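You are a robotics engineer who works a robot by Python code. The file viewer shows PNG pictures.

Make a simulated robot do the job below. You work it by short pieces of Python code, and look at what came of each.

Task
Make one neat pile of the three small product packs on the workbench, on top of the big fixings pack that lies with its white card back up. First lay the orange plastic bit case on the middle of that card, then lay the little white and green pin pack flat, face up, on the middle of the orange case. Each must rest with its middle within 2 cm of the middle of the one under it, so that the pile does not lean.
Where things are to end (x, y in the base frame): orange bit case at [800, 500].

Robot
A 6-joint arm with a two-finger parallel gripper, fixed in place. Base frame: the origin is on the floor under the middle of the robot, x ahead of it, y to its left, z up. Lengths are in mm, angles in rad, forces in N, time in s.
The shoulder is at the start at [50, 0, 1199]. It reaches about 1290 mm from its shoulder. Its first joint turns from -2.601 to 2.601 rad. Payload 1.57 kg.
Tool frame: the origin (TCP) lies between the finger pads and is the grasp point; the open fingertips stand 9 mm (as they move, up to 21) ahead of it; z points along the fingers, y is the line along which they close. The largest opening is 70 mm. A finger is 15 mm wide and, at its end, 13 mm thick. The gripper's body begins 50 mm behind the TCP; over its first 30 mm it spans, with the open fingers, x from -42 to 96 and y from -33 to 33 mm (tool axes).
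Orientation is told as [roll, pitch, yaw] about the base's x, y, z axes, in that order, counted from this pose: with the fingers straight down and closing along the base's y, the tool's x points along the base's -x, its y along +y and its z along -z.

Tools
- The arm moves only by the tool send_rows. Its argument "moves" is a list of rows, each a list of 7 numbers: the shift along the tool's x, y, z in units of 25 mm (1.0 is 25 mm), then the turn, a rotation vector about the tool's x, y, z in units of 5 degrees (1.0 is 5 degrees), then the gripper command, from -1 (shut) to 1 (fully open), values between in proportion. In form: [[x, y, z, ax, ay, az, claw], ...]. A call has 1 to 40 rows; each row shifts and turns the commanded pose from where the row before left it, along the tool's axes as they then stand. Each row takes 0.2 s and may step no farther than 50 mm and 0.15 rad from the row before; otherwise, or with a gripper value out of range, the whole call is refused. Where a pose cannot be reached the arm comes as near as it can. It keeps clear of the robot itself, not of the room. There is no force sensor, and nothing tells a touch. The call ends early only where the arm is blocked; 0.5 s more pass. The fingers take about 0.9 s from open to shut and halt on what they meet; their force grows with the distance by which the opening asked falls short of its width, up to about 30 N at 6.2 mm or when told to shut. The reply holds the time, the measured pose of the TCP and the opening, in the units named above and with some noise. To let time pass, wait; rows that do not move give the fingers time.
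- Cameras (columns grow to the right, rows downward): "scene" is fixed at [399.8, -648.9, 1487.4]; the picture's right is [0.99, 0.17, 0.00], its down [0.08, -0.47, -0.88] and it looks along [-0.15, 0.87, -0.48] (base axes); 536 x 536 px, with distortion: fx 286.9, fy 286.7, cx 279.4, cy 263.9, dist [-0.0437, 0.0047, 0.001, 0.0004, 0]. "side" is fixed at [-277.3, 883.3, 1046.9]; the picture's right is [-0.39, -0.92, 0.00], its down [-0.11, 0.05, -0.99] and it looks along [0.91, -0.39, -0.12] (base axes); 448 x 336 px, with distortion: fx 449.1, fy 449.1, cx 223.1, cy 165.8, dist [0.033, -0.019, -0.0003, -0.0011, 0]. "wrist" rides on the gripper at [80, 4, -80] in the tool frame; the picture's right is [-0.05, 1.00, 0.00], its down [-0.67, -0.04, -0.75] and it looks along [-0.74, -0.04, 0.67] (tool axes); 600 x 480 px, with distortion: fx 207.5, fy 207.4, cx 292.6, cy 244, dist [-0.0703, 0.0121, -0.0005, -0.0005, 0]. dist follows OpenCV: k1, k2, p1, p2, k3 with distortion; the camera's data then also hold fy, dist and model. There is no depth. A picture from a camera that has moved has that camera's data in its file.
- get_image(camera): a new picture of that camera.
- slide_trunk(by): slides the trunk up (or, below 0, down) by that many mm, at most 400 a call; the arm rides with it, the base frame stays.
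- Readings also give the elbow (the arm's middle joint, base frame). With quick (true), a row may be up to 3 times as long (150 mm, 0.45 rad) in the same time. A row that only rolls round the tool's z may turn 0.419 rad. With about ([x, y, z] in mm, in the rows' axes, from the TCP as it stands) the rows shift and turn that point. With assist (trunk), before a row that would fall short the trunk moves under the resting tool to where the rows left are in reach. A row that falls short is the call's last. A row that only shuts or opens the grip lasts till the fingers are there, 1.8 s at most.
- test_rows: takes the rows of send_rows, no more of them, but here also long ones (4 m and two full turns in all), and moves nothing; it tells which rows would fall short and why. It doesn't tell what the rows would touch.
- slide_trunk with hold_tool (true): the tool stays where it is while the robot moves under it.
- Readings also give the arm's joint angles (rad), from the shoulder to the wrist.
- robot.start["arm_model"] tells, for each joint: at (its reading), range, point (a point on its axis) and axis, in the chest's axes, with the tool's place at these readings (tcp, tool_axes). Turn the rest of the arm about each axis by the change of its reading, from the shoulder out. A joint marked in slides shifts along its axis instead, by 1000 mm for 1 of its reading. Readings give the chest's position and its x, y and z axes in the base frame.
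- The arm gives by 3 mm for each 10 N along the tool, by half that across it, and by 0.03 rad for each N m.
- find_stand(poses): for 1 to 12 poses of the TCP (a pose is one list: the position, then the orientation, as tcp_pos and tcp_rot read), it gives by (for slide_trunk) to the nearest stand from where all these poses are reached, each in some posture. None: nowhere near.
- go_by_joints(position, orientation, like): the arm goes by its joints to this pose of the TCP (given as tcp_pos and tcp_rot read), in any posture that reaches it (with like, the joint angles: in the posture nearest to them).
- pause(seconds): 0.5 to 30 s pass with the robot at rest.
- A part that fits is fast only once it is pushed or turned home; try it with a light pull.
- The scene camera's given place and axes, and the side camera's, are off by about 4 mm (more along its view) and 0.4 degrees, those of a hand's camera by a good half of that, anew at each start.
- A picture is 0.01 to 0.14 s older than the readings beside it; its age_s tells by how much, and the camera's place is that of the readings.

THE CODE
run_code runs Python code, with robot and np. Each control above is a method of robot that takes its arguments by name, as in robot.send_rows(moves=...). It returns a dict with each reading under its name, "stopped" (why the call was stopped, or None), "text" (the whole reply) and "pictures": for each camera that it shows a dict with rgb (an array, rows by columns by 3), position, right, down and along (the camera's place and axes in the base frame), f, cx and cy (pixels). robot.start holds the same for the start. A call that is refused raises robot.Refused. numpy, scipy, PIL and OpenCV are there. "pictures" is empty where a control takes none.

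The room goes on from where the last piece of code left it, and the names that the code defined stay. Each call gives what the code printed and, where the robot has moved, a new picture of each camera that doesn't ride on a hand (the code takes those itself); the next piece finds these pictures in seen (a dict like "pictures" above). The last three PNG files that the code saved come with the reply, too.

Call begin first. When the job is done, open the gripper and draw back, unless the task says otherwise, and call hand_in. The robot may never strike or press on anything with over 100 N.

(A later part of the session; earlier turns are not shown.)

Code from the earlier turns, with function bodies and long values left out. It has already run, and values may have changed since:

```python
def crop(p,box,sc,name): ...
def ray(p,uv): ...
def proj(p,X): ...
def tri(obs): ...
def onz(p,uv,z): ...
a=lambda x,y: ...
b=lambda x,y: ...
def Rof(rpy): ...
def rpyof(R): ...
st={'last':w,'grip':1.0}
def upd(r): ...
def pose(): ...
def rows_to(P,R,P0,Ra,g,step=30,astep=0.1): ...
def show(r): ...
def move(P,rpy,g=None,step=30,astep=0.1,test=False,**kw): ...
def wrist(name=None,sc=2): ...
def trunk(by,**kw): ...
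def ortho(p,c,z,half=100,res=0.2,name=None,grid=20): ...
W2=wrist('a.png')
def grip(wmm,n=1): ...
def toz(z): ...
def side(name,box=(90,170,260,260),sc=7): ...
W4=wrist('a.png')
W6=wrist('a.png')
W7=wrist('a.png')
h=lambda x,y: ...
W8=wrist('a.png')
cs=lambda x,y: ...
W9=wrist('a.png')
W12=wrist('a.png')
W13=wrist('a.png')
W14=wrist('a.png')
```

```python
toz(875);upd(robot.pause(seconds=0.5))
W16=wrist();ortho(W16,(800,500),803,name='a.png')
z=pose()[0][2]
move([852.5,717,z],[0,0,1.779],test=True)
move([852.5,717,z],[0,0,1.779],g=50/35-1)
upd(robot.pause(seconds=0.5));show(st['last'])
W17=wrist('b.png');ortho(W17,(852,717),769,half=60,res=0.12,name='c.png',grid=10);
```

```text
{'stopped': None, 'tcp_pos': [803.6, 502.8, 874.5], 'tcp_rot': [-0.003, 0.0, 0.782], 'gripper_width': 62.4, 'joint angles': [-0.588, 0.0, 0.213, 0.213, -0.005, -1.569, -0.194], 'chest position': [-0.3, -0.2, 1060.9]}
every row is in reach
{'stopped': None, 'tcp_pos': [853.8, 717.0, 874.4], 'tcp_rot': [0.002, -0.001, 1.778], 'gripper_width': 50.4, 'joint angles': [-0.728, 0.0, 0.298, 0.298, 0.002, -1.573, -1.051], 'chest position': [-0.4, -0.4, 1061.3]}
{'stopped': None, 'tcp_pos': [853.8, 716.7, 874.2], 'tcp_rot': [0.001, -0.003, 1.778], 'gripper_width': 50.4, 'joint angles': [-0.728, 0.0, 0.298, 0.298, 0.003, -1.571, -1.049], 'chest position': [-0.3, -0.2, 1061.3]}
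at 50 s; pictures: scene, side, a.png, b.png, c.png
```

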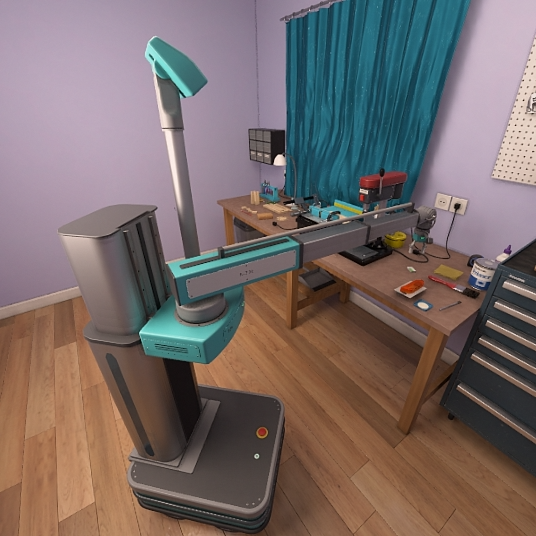

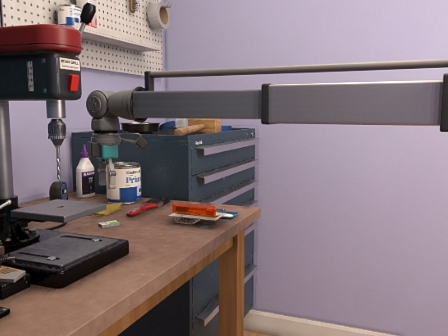

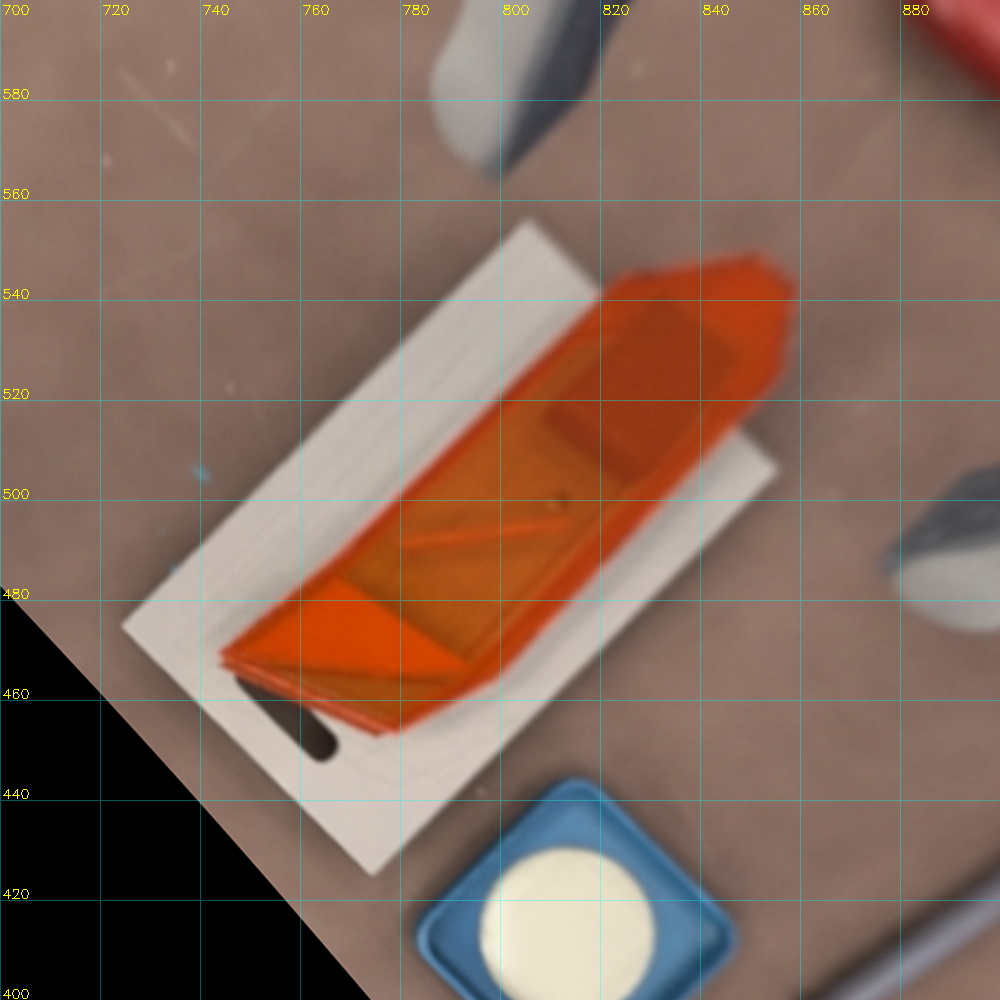

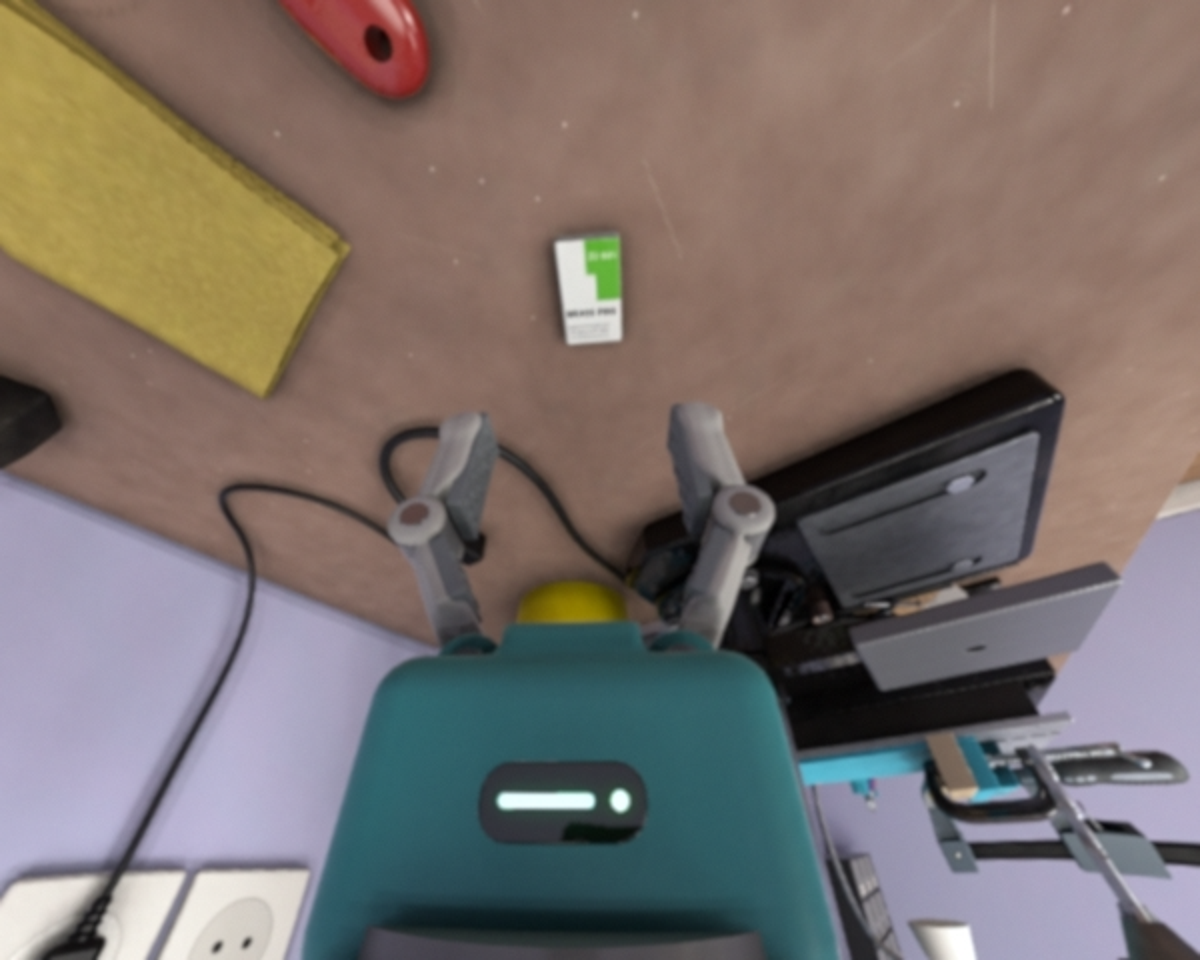

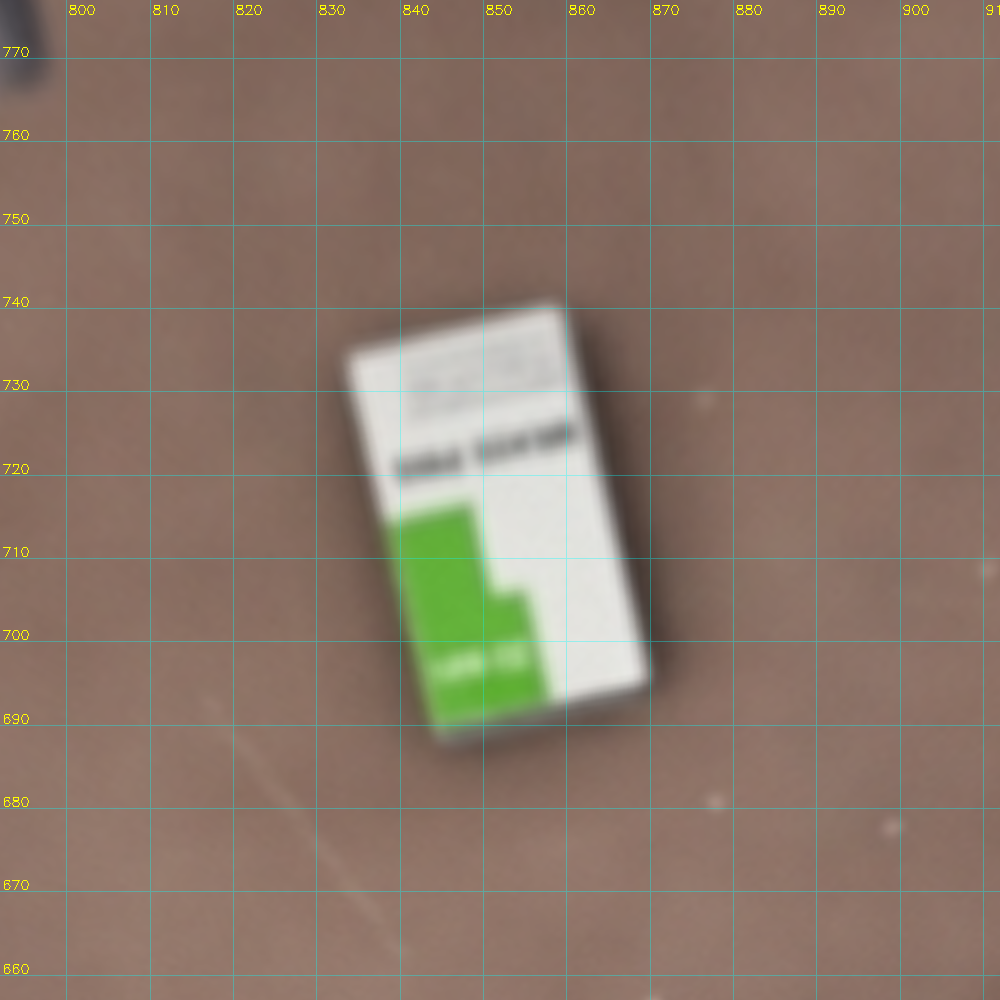

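```python
z=pose()[0][2]
move([851,715,z],[0,0,1.80])
toz(810);upd(robot.pause(seconds=0.5));show(st['last'])
W18=wrist('b.png');ortho(W18,(852,717),769,half=60,res=0.12,name='c.png',grid=10);side('a.png',(70,180,155,240),12);
```

```text
{'stopped': None, 'tcp_pos': [851.3, 714.0, 874.6], 'tcp_rot': [0.001, 0.004, 1.793], 'gripper_width': 50.4, 'joint angles': [-0.73, 0.0, 0.297, 0.297, -0.003, -1.576, -1.063], 'chest position': [-0.5, -0.2, 1061.3]}
{'stopped': None, 'tcp_pos': [851.8, 714.3, 808.9], 'tcp_rot': [0.001, 0.004, 1.793], 'gripper_width': 50.4, 'joint angles': [-0.73, 0.0, 0.297, 0.297, -0.003, -1.576, -1.063], 'chest position': [0.7, 0.6, 995.4]}
{'stopped': None, 'tcp_pos': [850.7, 715.1, 809.9], 'tcp_rot': [0.001, 0.004, 1.793], 'gripper_width': 50.4, 'joint angles': [-0.73, 0.0, 0.297, 0.297, -0.003, -1.576, -1.063], 'chest position': [0.8, -0.5, 995.7]}
at 52 s; pictures: scene, side, b.png, c.png, a.png
```

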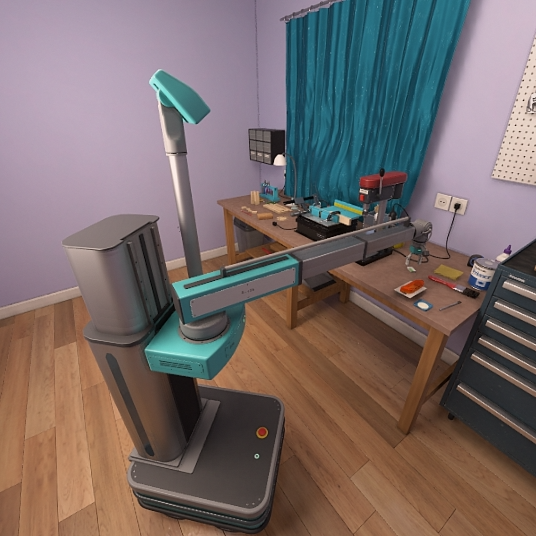

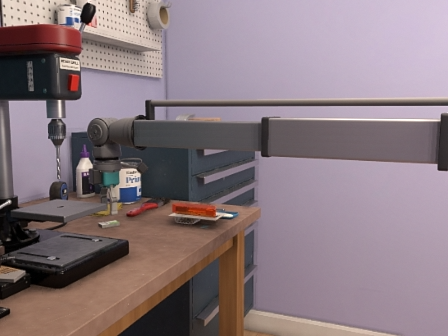

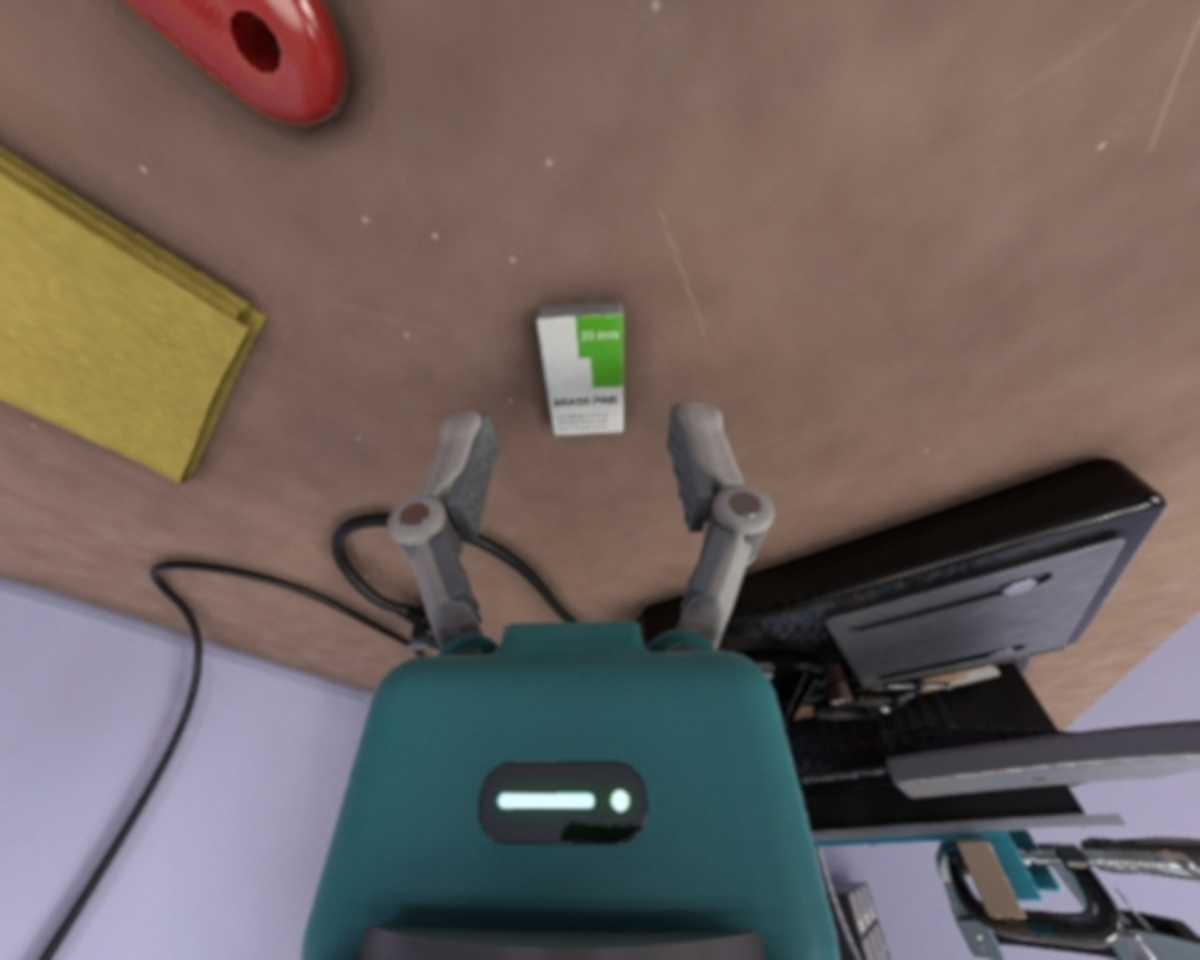

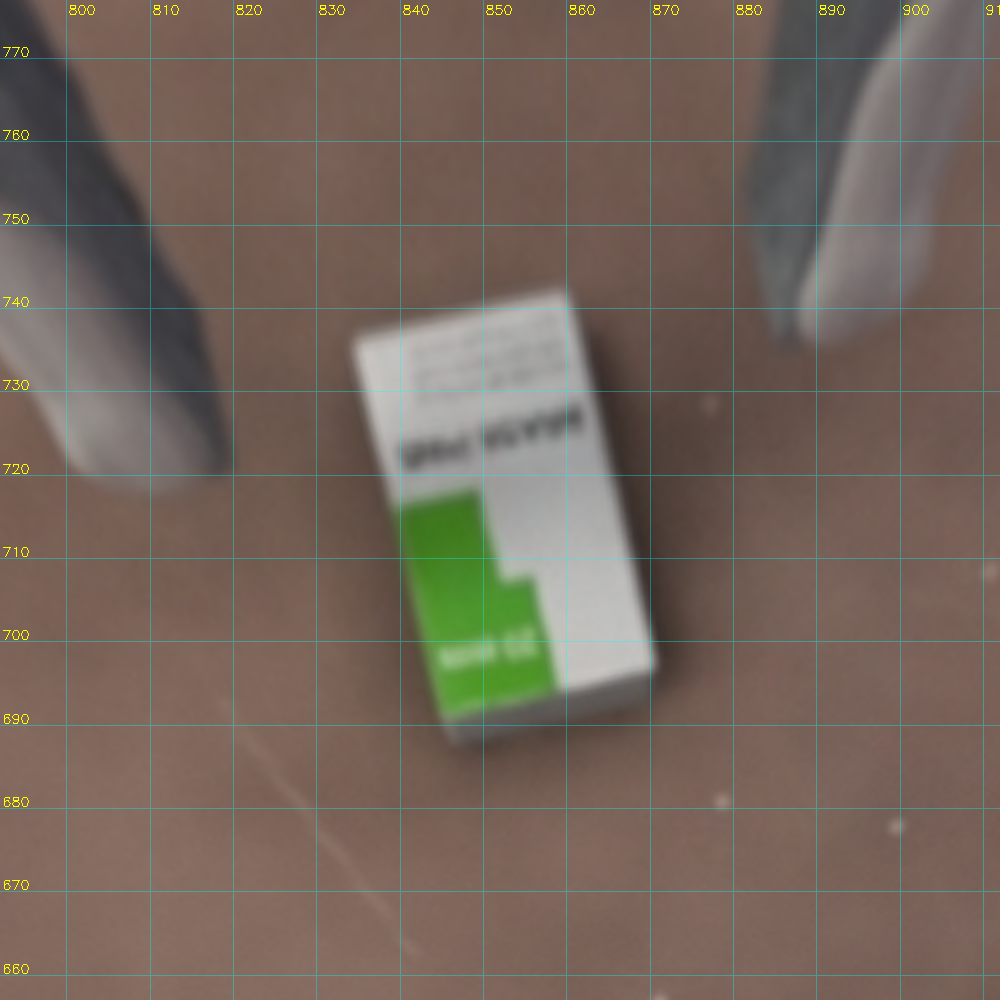

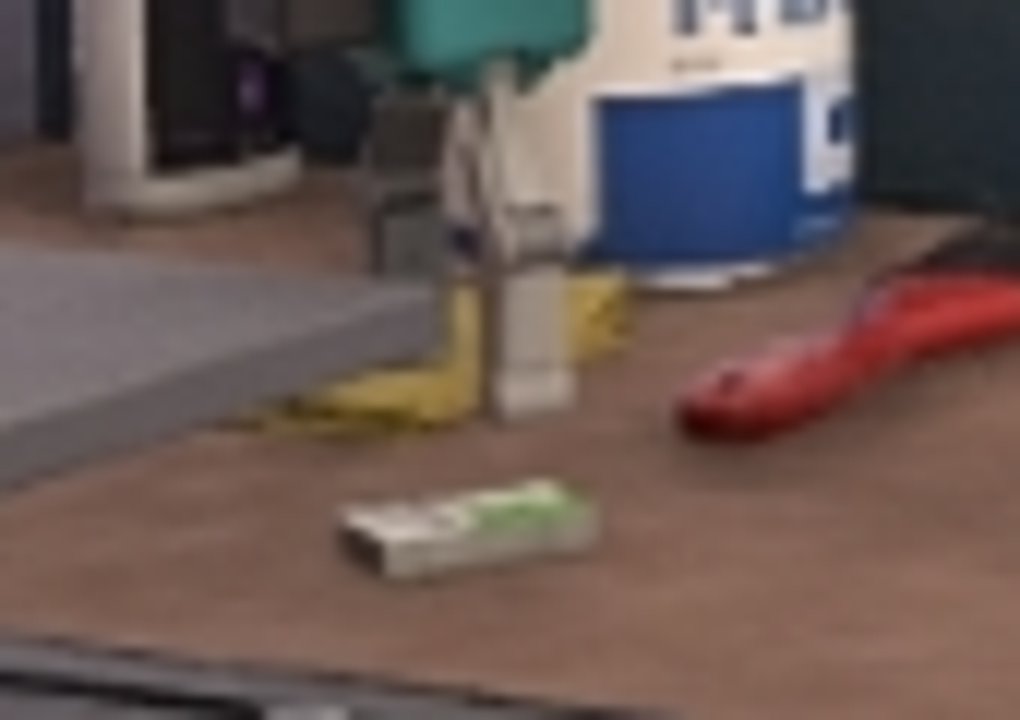

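```python
trunk(783-809.6);upd(robot.pause(seconds=0.5));show(st['last'])
grip(36)
W19=wrist('b.png');side('a.png',(70,180,155,240),12);
```

```text
{'stopped': None, 'tcp_pos': [851.7, 715.2, 783.6], 'tcp_rot': [0.001, 0.004, 1.793], 'gripper_width': 50.4, 'joint angles': [-0.73, 0.0, 0.297, 0.297, -0.003, -1.576, -1.063], 'chest position': [-0.1, -0.8, 969.7]}
{'stopped': None, 'tcp_pos': [851.6, 715.2, 783.6], 'tcp_rot': [0.001, 0.004, 1.793], 'gripper_width': 50.4, 'joint angles': [-0.73, 0.0, 0.297, 0.297, -0.003, -1.576, -1.063], 'chest position': [-0.2, -0.8, 969.7]}
{'stopped': None, 'tcp_pos': [851.1, 715.6, 783.8], 'tcp_rot': [-0.003, 0.004, 1.799], 'gripper_width': 36.4, 'joint angles': [-0.731, 0.0, 0.297, 0.297, -0.007, -1.571, -1.068], 'chest position': [-0.2, -0.8, 969.7]}
at 54 s; pictures: scene, side, b.png, a.png
```

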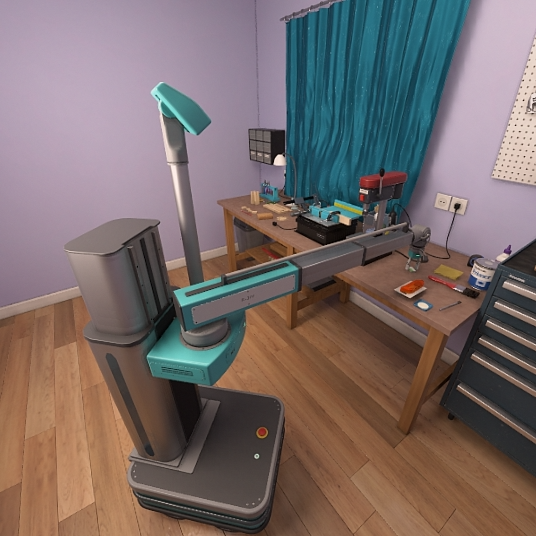

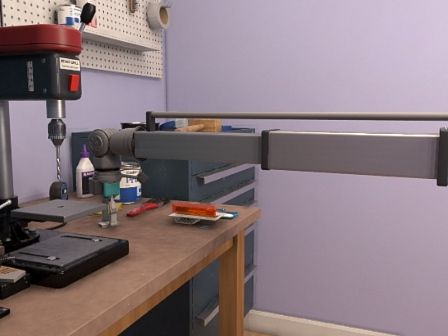

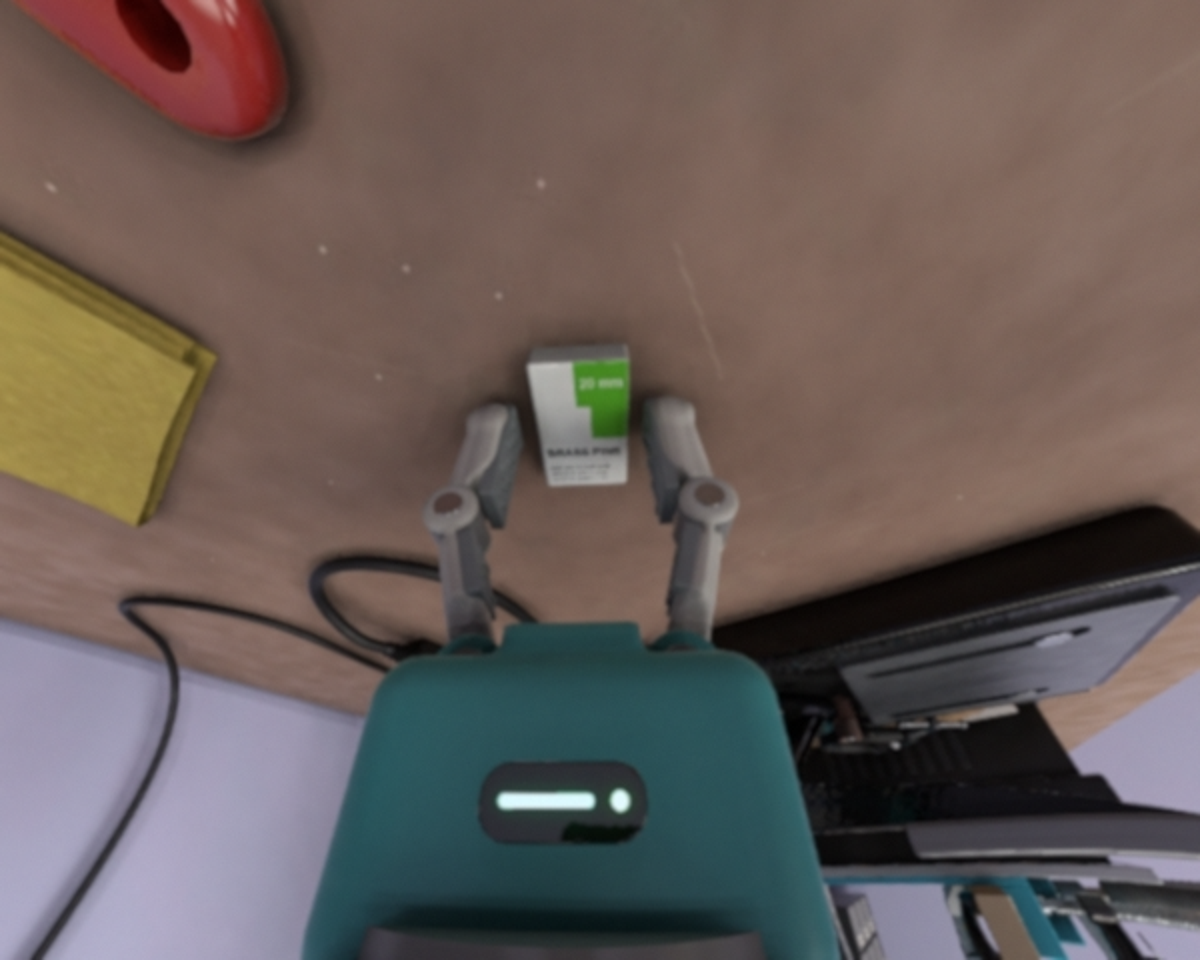

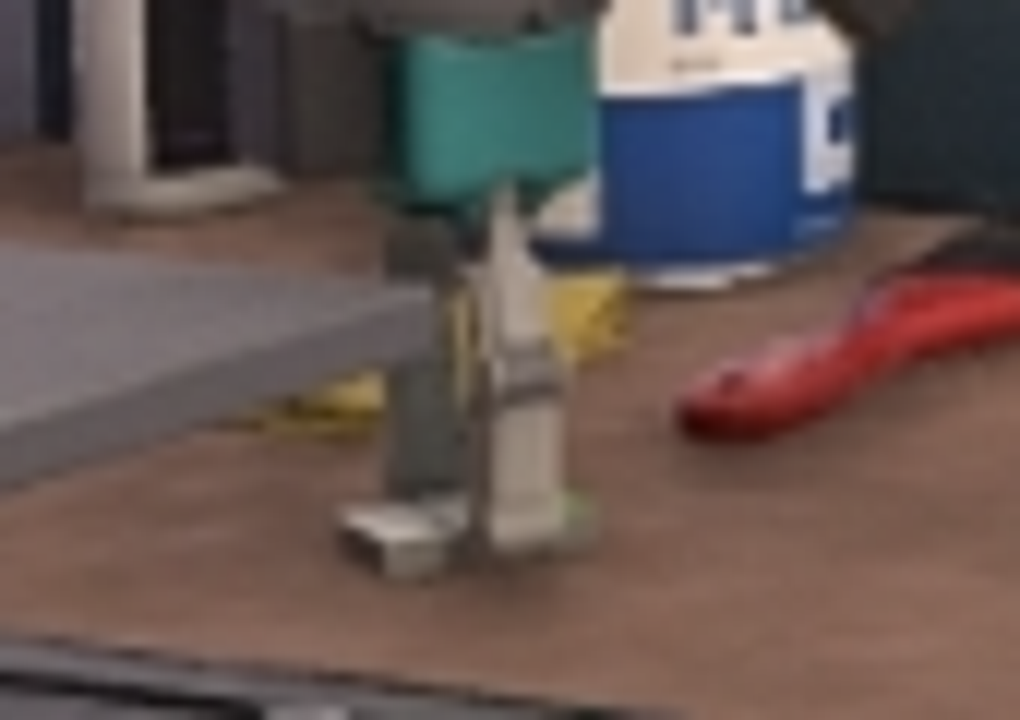

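```python
trunk(-1.5);upd(robot.pause(seconds=0.5))
grip(21.5,3)
W20=wrist('a.png');Pg2=pose()
trunk(15);upd(robot.pause(seconds=0.5))
trunk(60);upd(robot.pause(seconds=0.5));show(st['last'])
W21=wrist('b.png');side('c.png',(70,160,155,240),10);
```

```text
{'stopped': None, 'tcp_pos': [850.0, 716.5, 781.1], 'tcp_rot': [-0.003, 0.008, 1.8], 'gripper_width': 36.4, 'joint angles': [-0.731, 0.0, 0.297, 0.297, -0.007, -1.571, -1.068], 'chest position': [0.1, 0.4, 967.6]}
{'stopped': None, 'tcp_pos': [850.1, 716.6, 781.3], 'tcp_rot': [-0.003, 0.008, 1.8], 'gripper_width': 26.0, 'joint angles': [-0.73, 0.0, 0.297, 0.297, -0.007, -1.571, -1.068], 'chest position': [0.1, 0.4, 967.7]}
{'stopped': None, 'tcp_pos': [851.4, 714.0, 796.9], 'tcp_rot': [-0.001, 0.008, 1.8], 'gripper_width': 26.0, 'joint angles': [-0.73, 0.0, 0.297, 0.297, -0.007, -1.571, -1.07], 'chest position': [1.0, -0.7, 983.5]}
{'stopped': None, 'tcp_pos': [851.8, 714.2, 857.2], 'tcp_rot': [-0.001, 0.008, 1.8], 'gripper_width': 26.0, 'joint angles': [-0.73, 0.0, 0.297, 0.297, -0.007, -1.571, -1.07], 'chest position': [0.5, 0.6, 1042.4]}
{'stopped': None, 'tcp_pos': [851.7, 714.2, 857.2], 'tcp_rot': [-0.001, 0.008, 1.8], 'gripper_width': 26.0, 'joint angles': [-0.73, 0.0, 0.297, 0.297, -0.007, -1.571, -1.07], 'chest position': [0.5, 0.6, 1042.4]}
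at 60 s; pictures: scene, side, a.png, b.png, c.png
```

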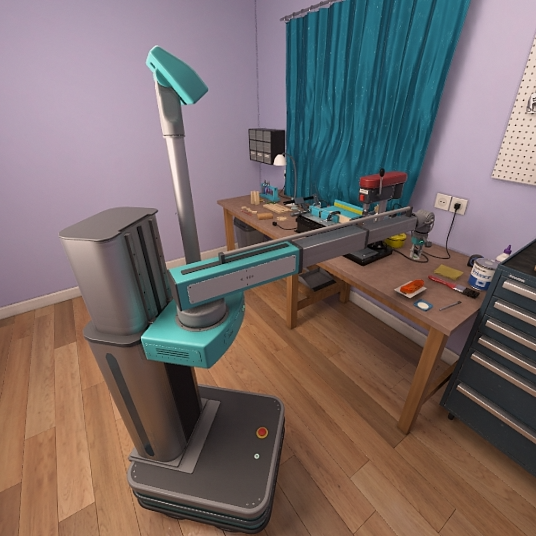

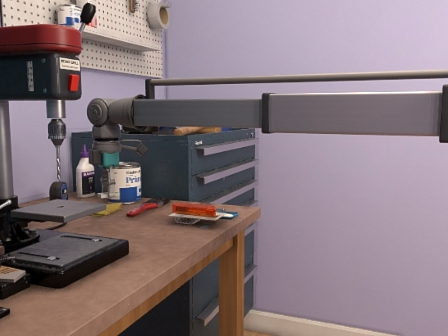

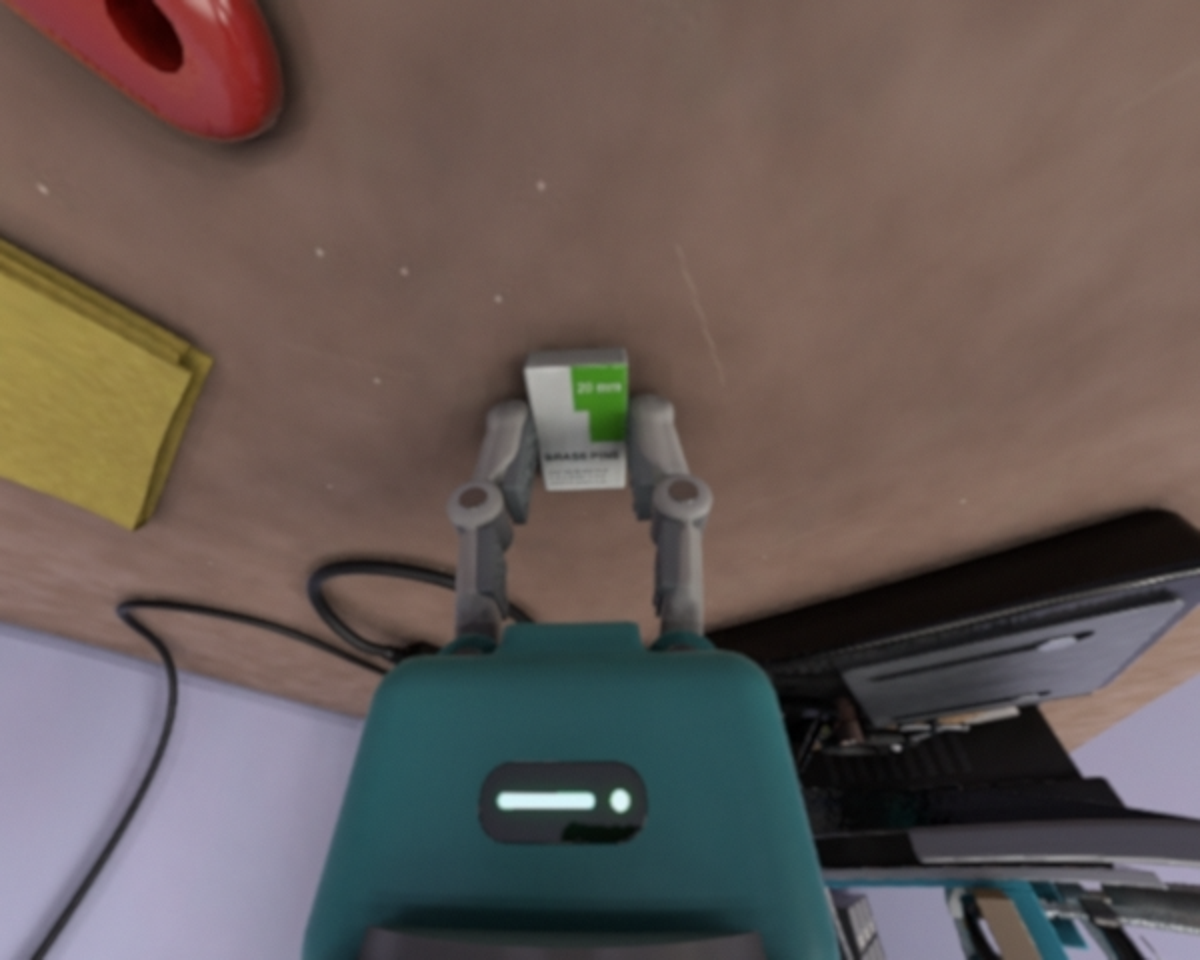

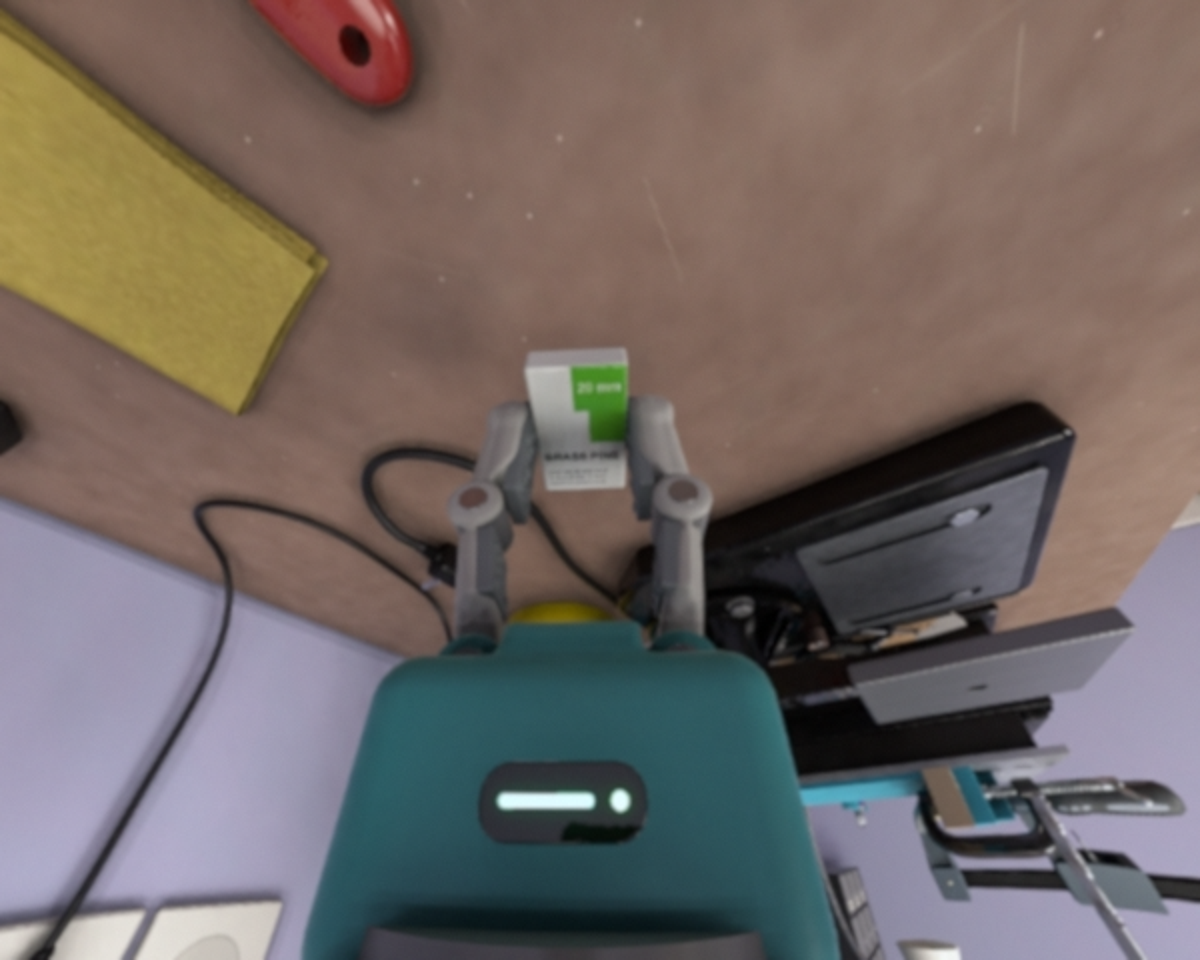

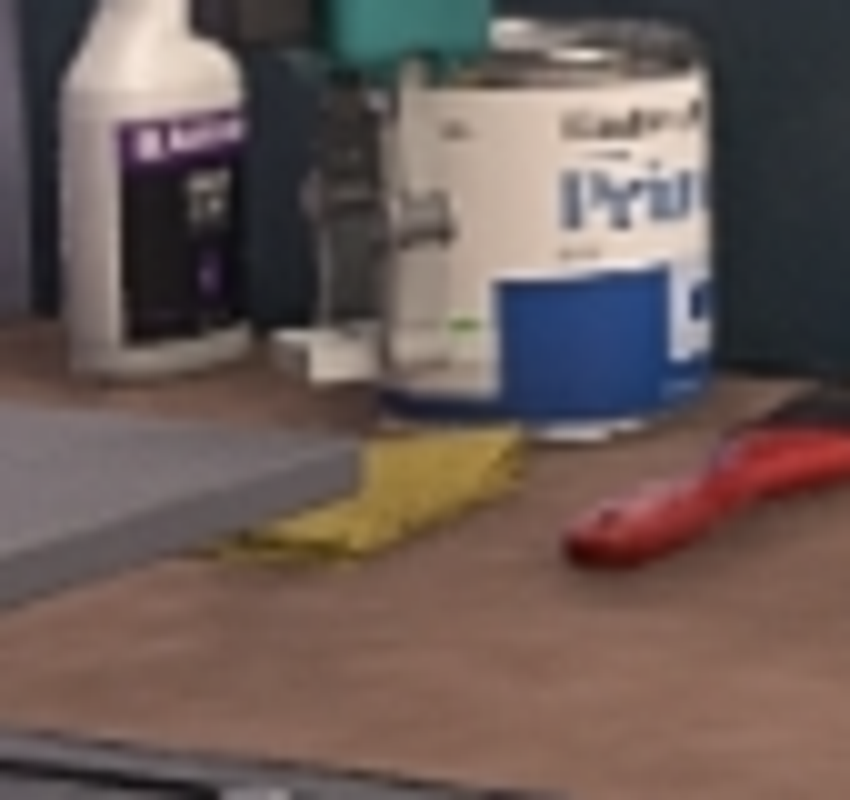

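```python
z=pose()[0][2]
move([804,502.5,z],[0,0,0.785],step=20,astep=0.08)
upd(robot.pause(seconds=0.5));show(st['last'])
W22=wrist('a.png');ortho(W22,(800,500),803,name='b.png');side('c.png',(160,170,245,235),14);
# case height from its near corner (top and bottom) in earlier views
print('top corner',*tri([(W6,h(367,232)),(W7,h(642,108)),(W8,h(675,143)),(W9,h(701,168)),(W4,h(283,287))]))
print('top corner2',*tri([(W6,h(315,289)),(W7,h(533,167)),(W8,h(512,221)),(W9,h(496,264)),(W4,h(234,371))]))
print('bottom corner',*tri([(W6,h(381,207)),(W8,h(660,128)),(W9,h(681,147)),(W4,h(319,257))]))
```

```text
{'stopped': None, 'tcp_pos': [803.1, 502.9, 857.2], 'tcp_rot': [-0.002, -0.005, 0.787], 'gripper_width': 26.0, 'joint angles': [-0.59, 0.0, 0.213, 0.213, -0.002, -1.566, -0.199], 'chest position': [0.5, 0.6, 1042.0]}
{'stopped': None, 'tcp_pos': [802.4, 503.2, 857.7], 'tcp_rot': [-0.002, -0.002, 0.788], 'gripper_width': 26.0, 'joint angles': [-0.59, 0.0, 0.213, 0.213, -0.002, -1.566, -0.199], 'chest position': [0.5, 0.6, 1042.7]}
top corner [795.46 615.82 779.7 ] [array([-0.4, -6.1]), array([0.6, 3.5]), array([-0.7,  1.7]), array([-2. ,  1.1]), array([-1.8,  3.2])]
top corner2 [806.37 654.38 778.1 ] [array([ 1.5, -0.5]), array([-0.4,  1.3]), array([-0.4,  0. ]), array([ 0.7, -3.3]), array([-1.6,  1.4])]
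bottom corner [795.88 615.56 757.91] [array([ 2., -2.]), array([0.4, 0.9]), array([-1.7, -0.5]), array([-2.3,  2.2])]
at 63 s; pictures: scene, side, a.png, b.png, c.png
```

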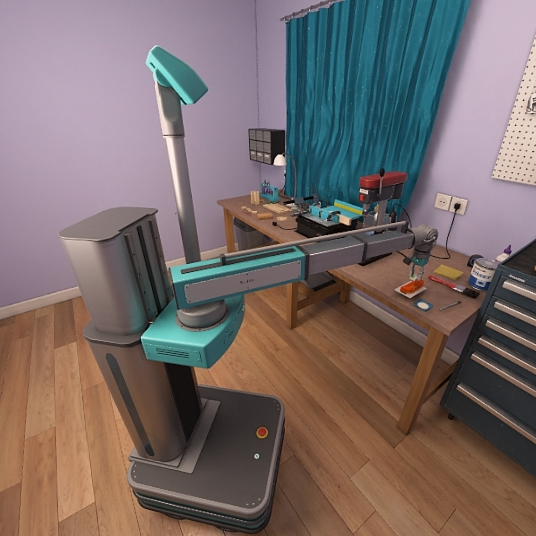

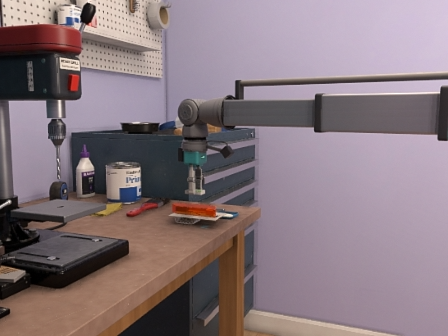

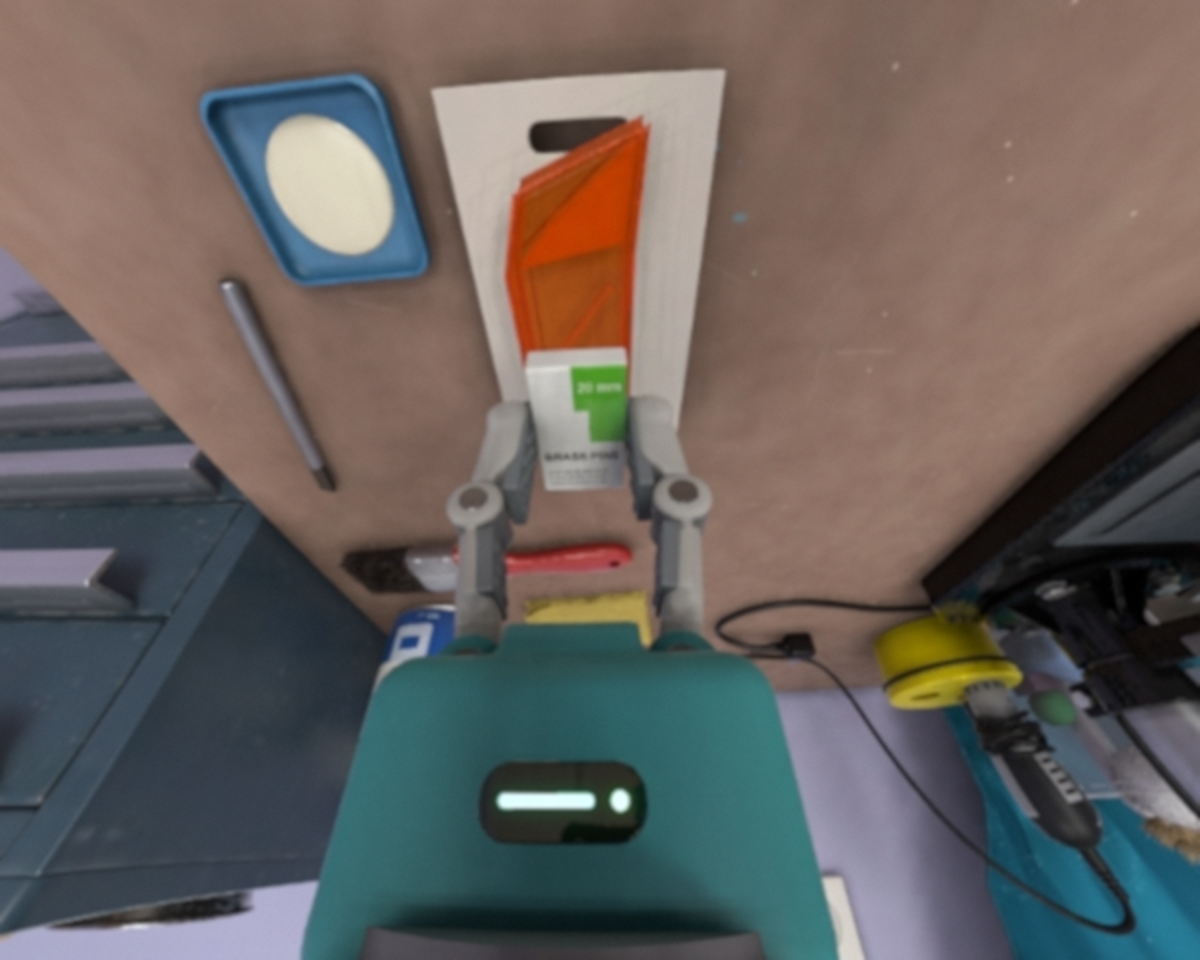

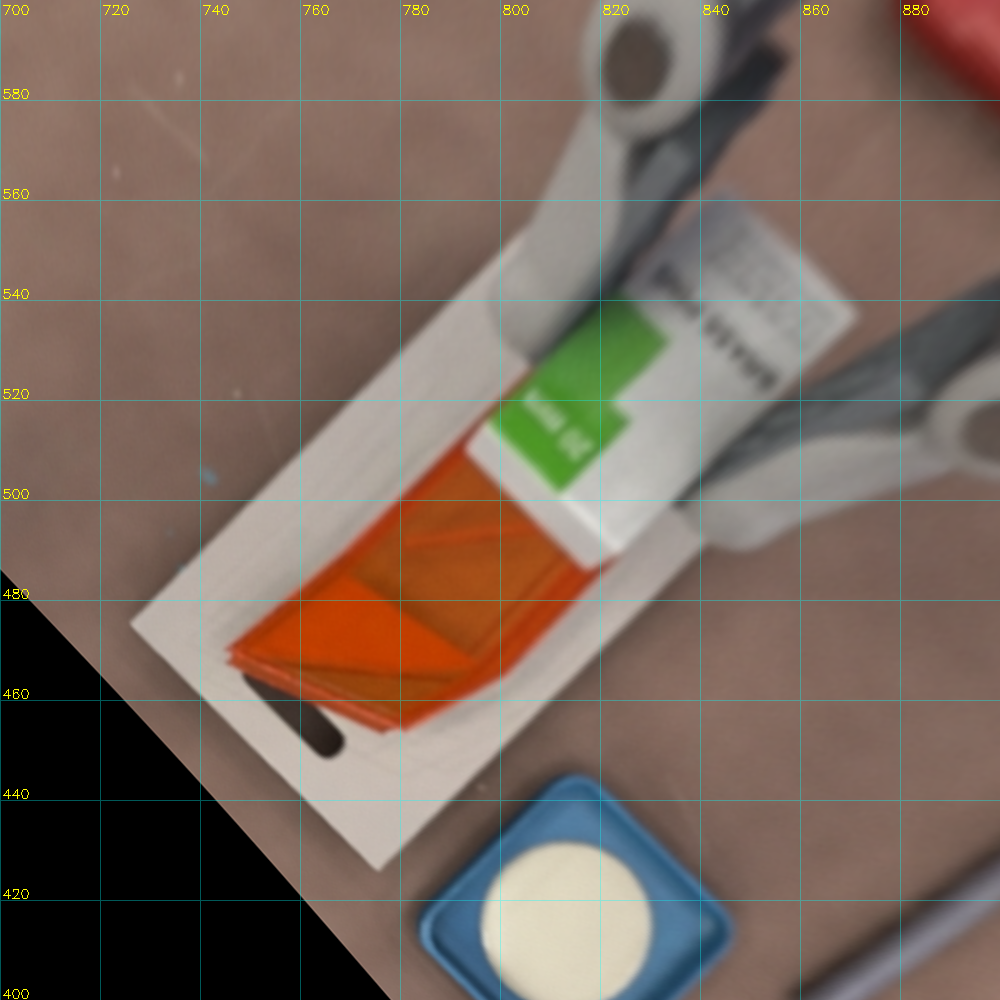

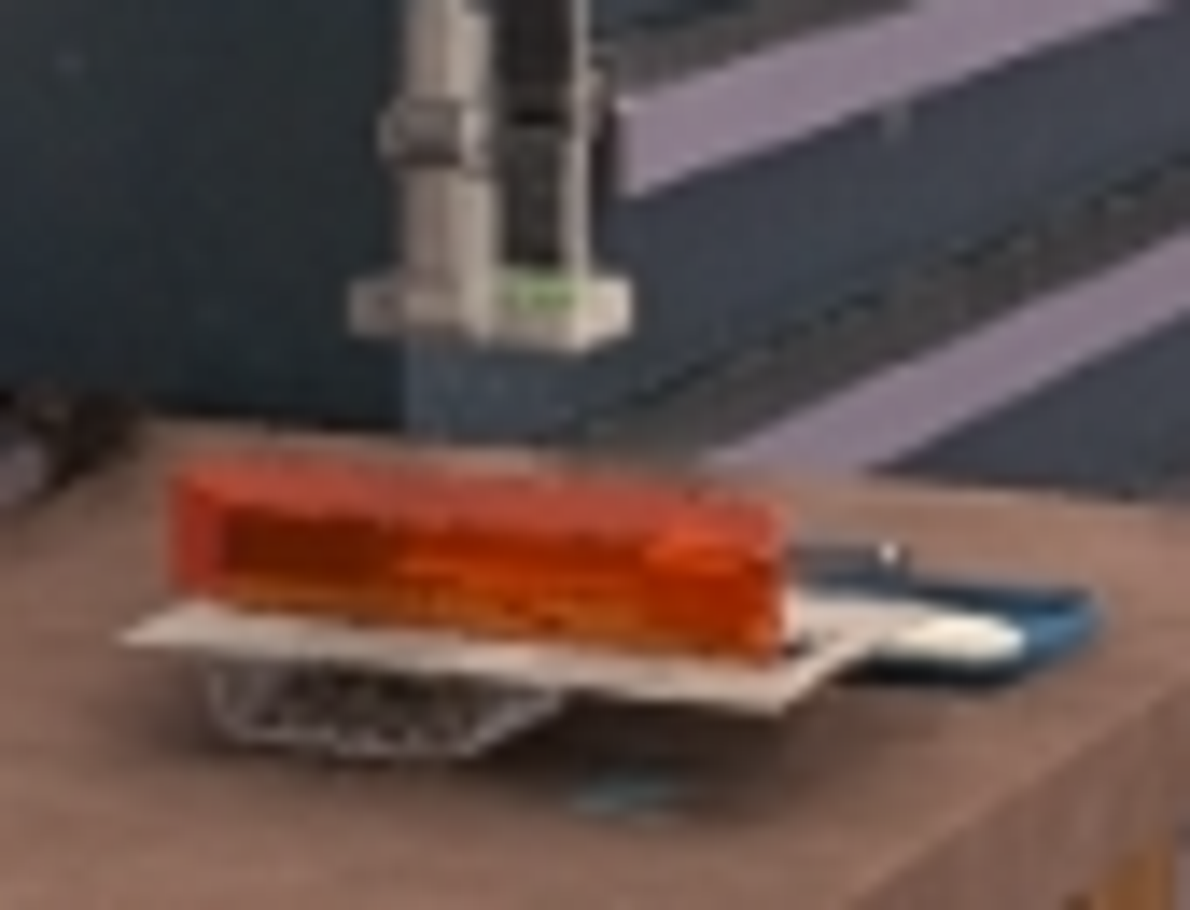

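```python
z=pose()[0][2]
move([805,503,z],[0,0,0.785])
toz(830.5);upd(robot.pause(seconds=0.5));show(st['last'])
W23=wrist('a.png');ortho(W23,(800,500),803,name='b.png');side('c.png',(160,170,245,235),14);
```

```text
{'stopped': None, 'tcp_pos': [805.4, 502.9, 857.7], 'tcp_rot': [0.003, 0.003, 0.778], 'gripper_width': 26.0, 'joint angles': [-0.588, 0.0, 0.215, 0.215, 0.002, -1.574, -0.192], 'chest position': [0.5, 0.6, 1042.7]}
{'stopped': None, 'tcp_pos': [805.0, 503.8, 830.9], 'tcp_rot': [0.003, 0.003, 0.778], 'gripper_width': 26.0, 'joint angles': [-0.588, 0.0, 0.215, 0.215, 0.002, -1.574, -0.194], 'chest position': [0.7, -1.3, 1015.7]}
{'stopped': None, 'tcp_pos': [805.0, 503.8, 830.9], 'tcp_rot': [0.003, 0.003, 0.778], 'gripper_width': 26.0, 'joint angles': [-0.588, 0.0, 0.215, 0.215, 0.002, -1.574, -0.194], 'chest position': [0.8, -1.2, 1015.8]}
at 65 s; pictures: scene, side, a.png, b.png, c.png
```

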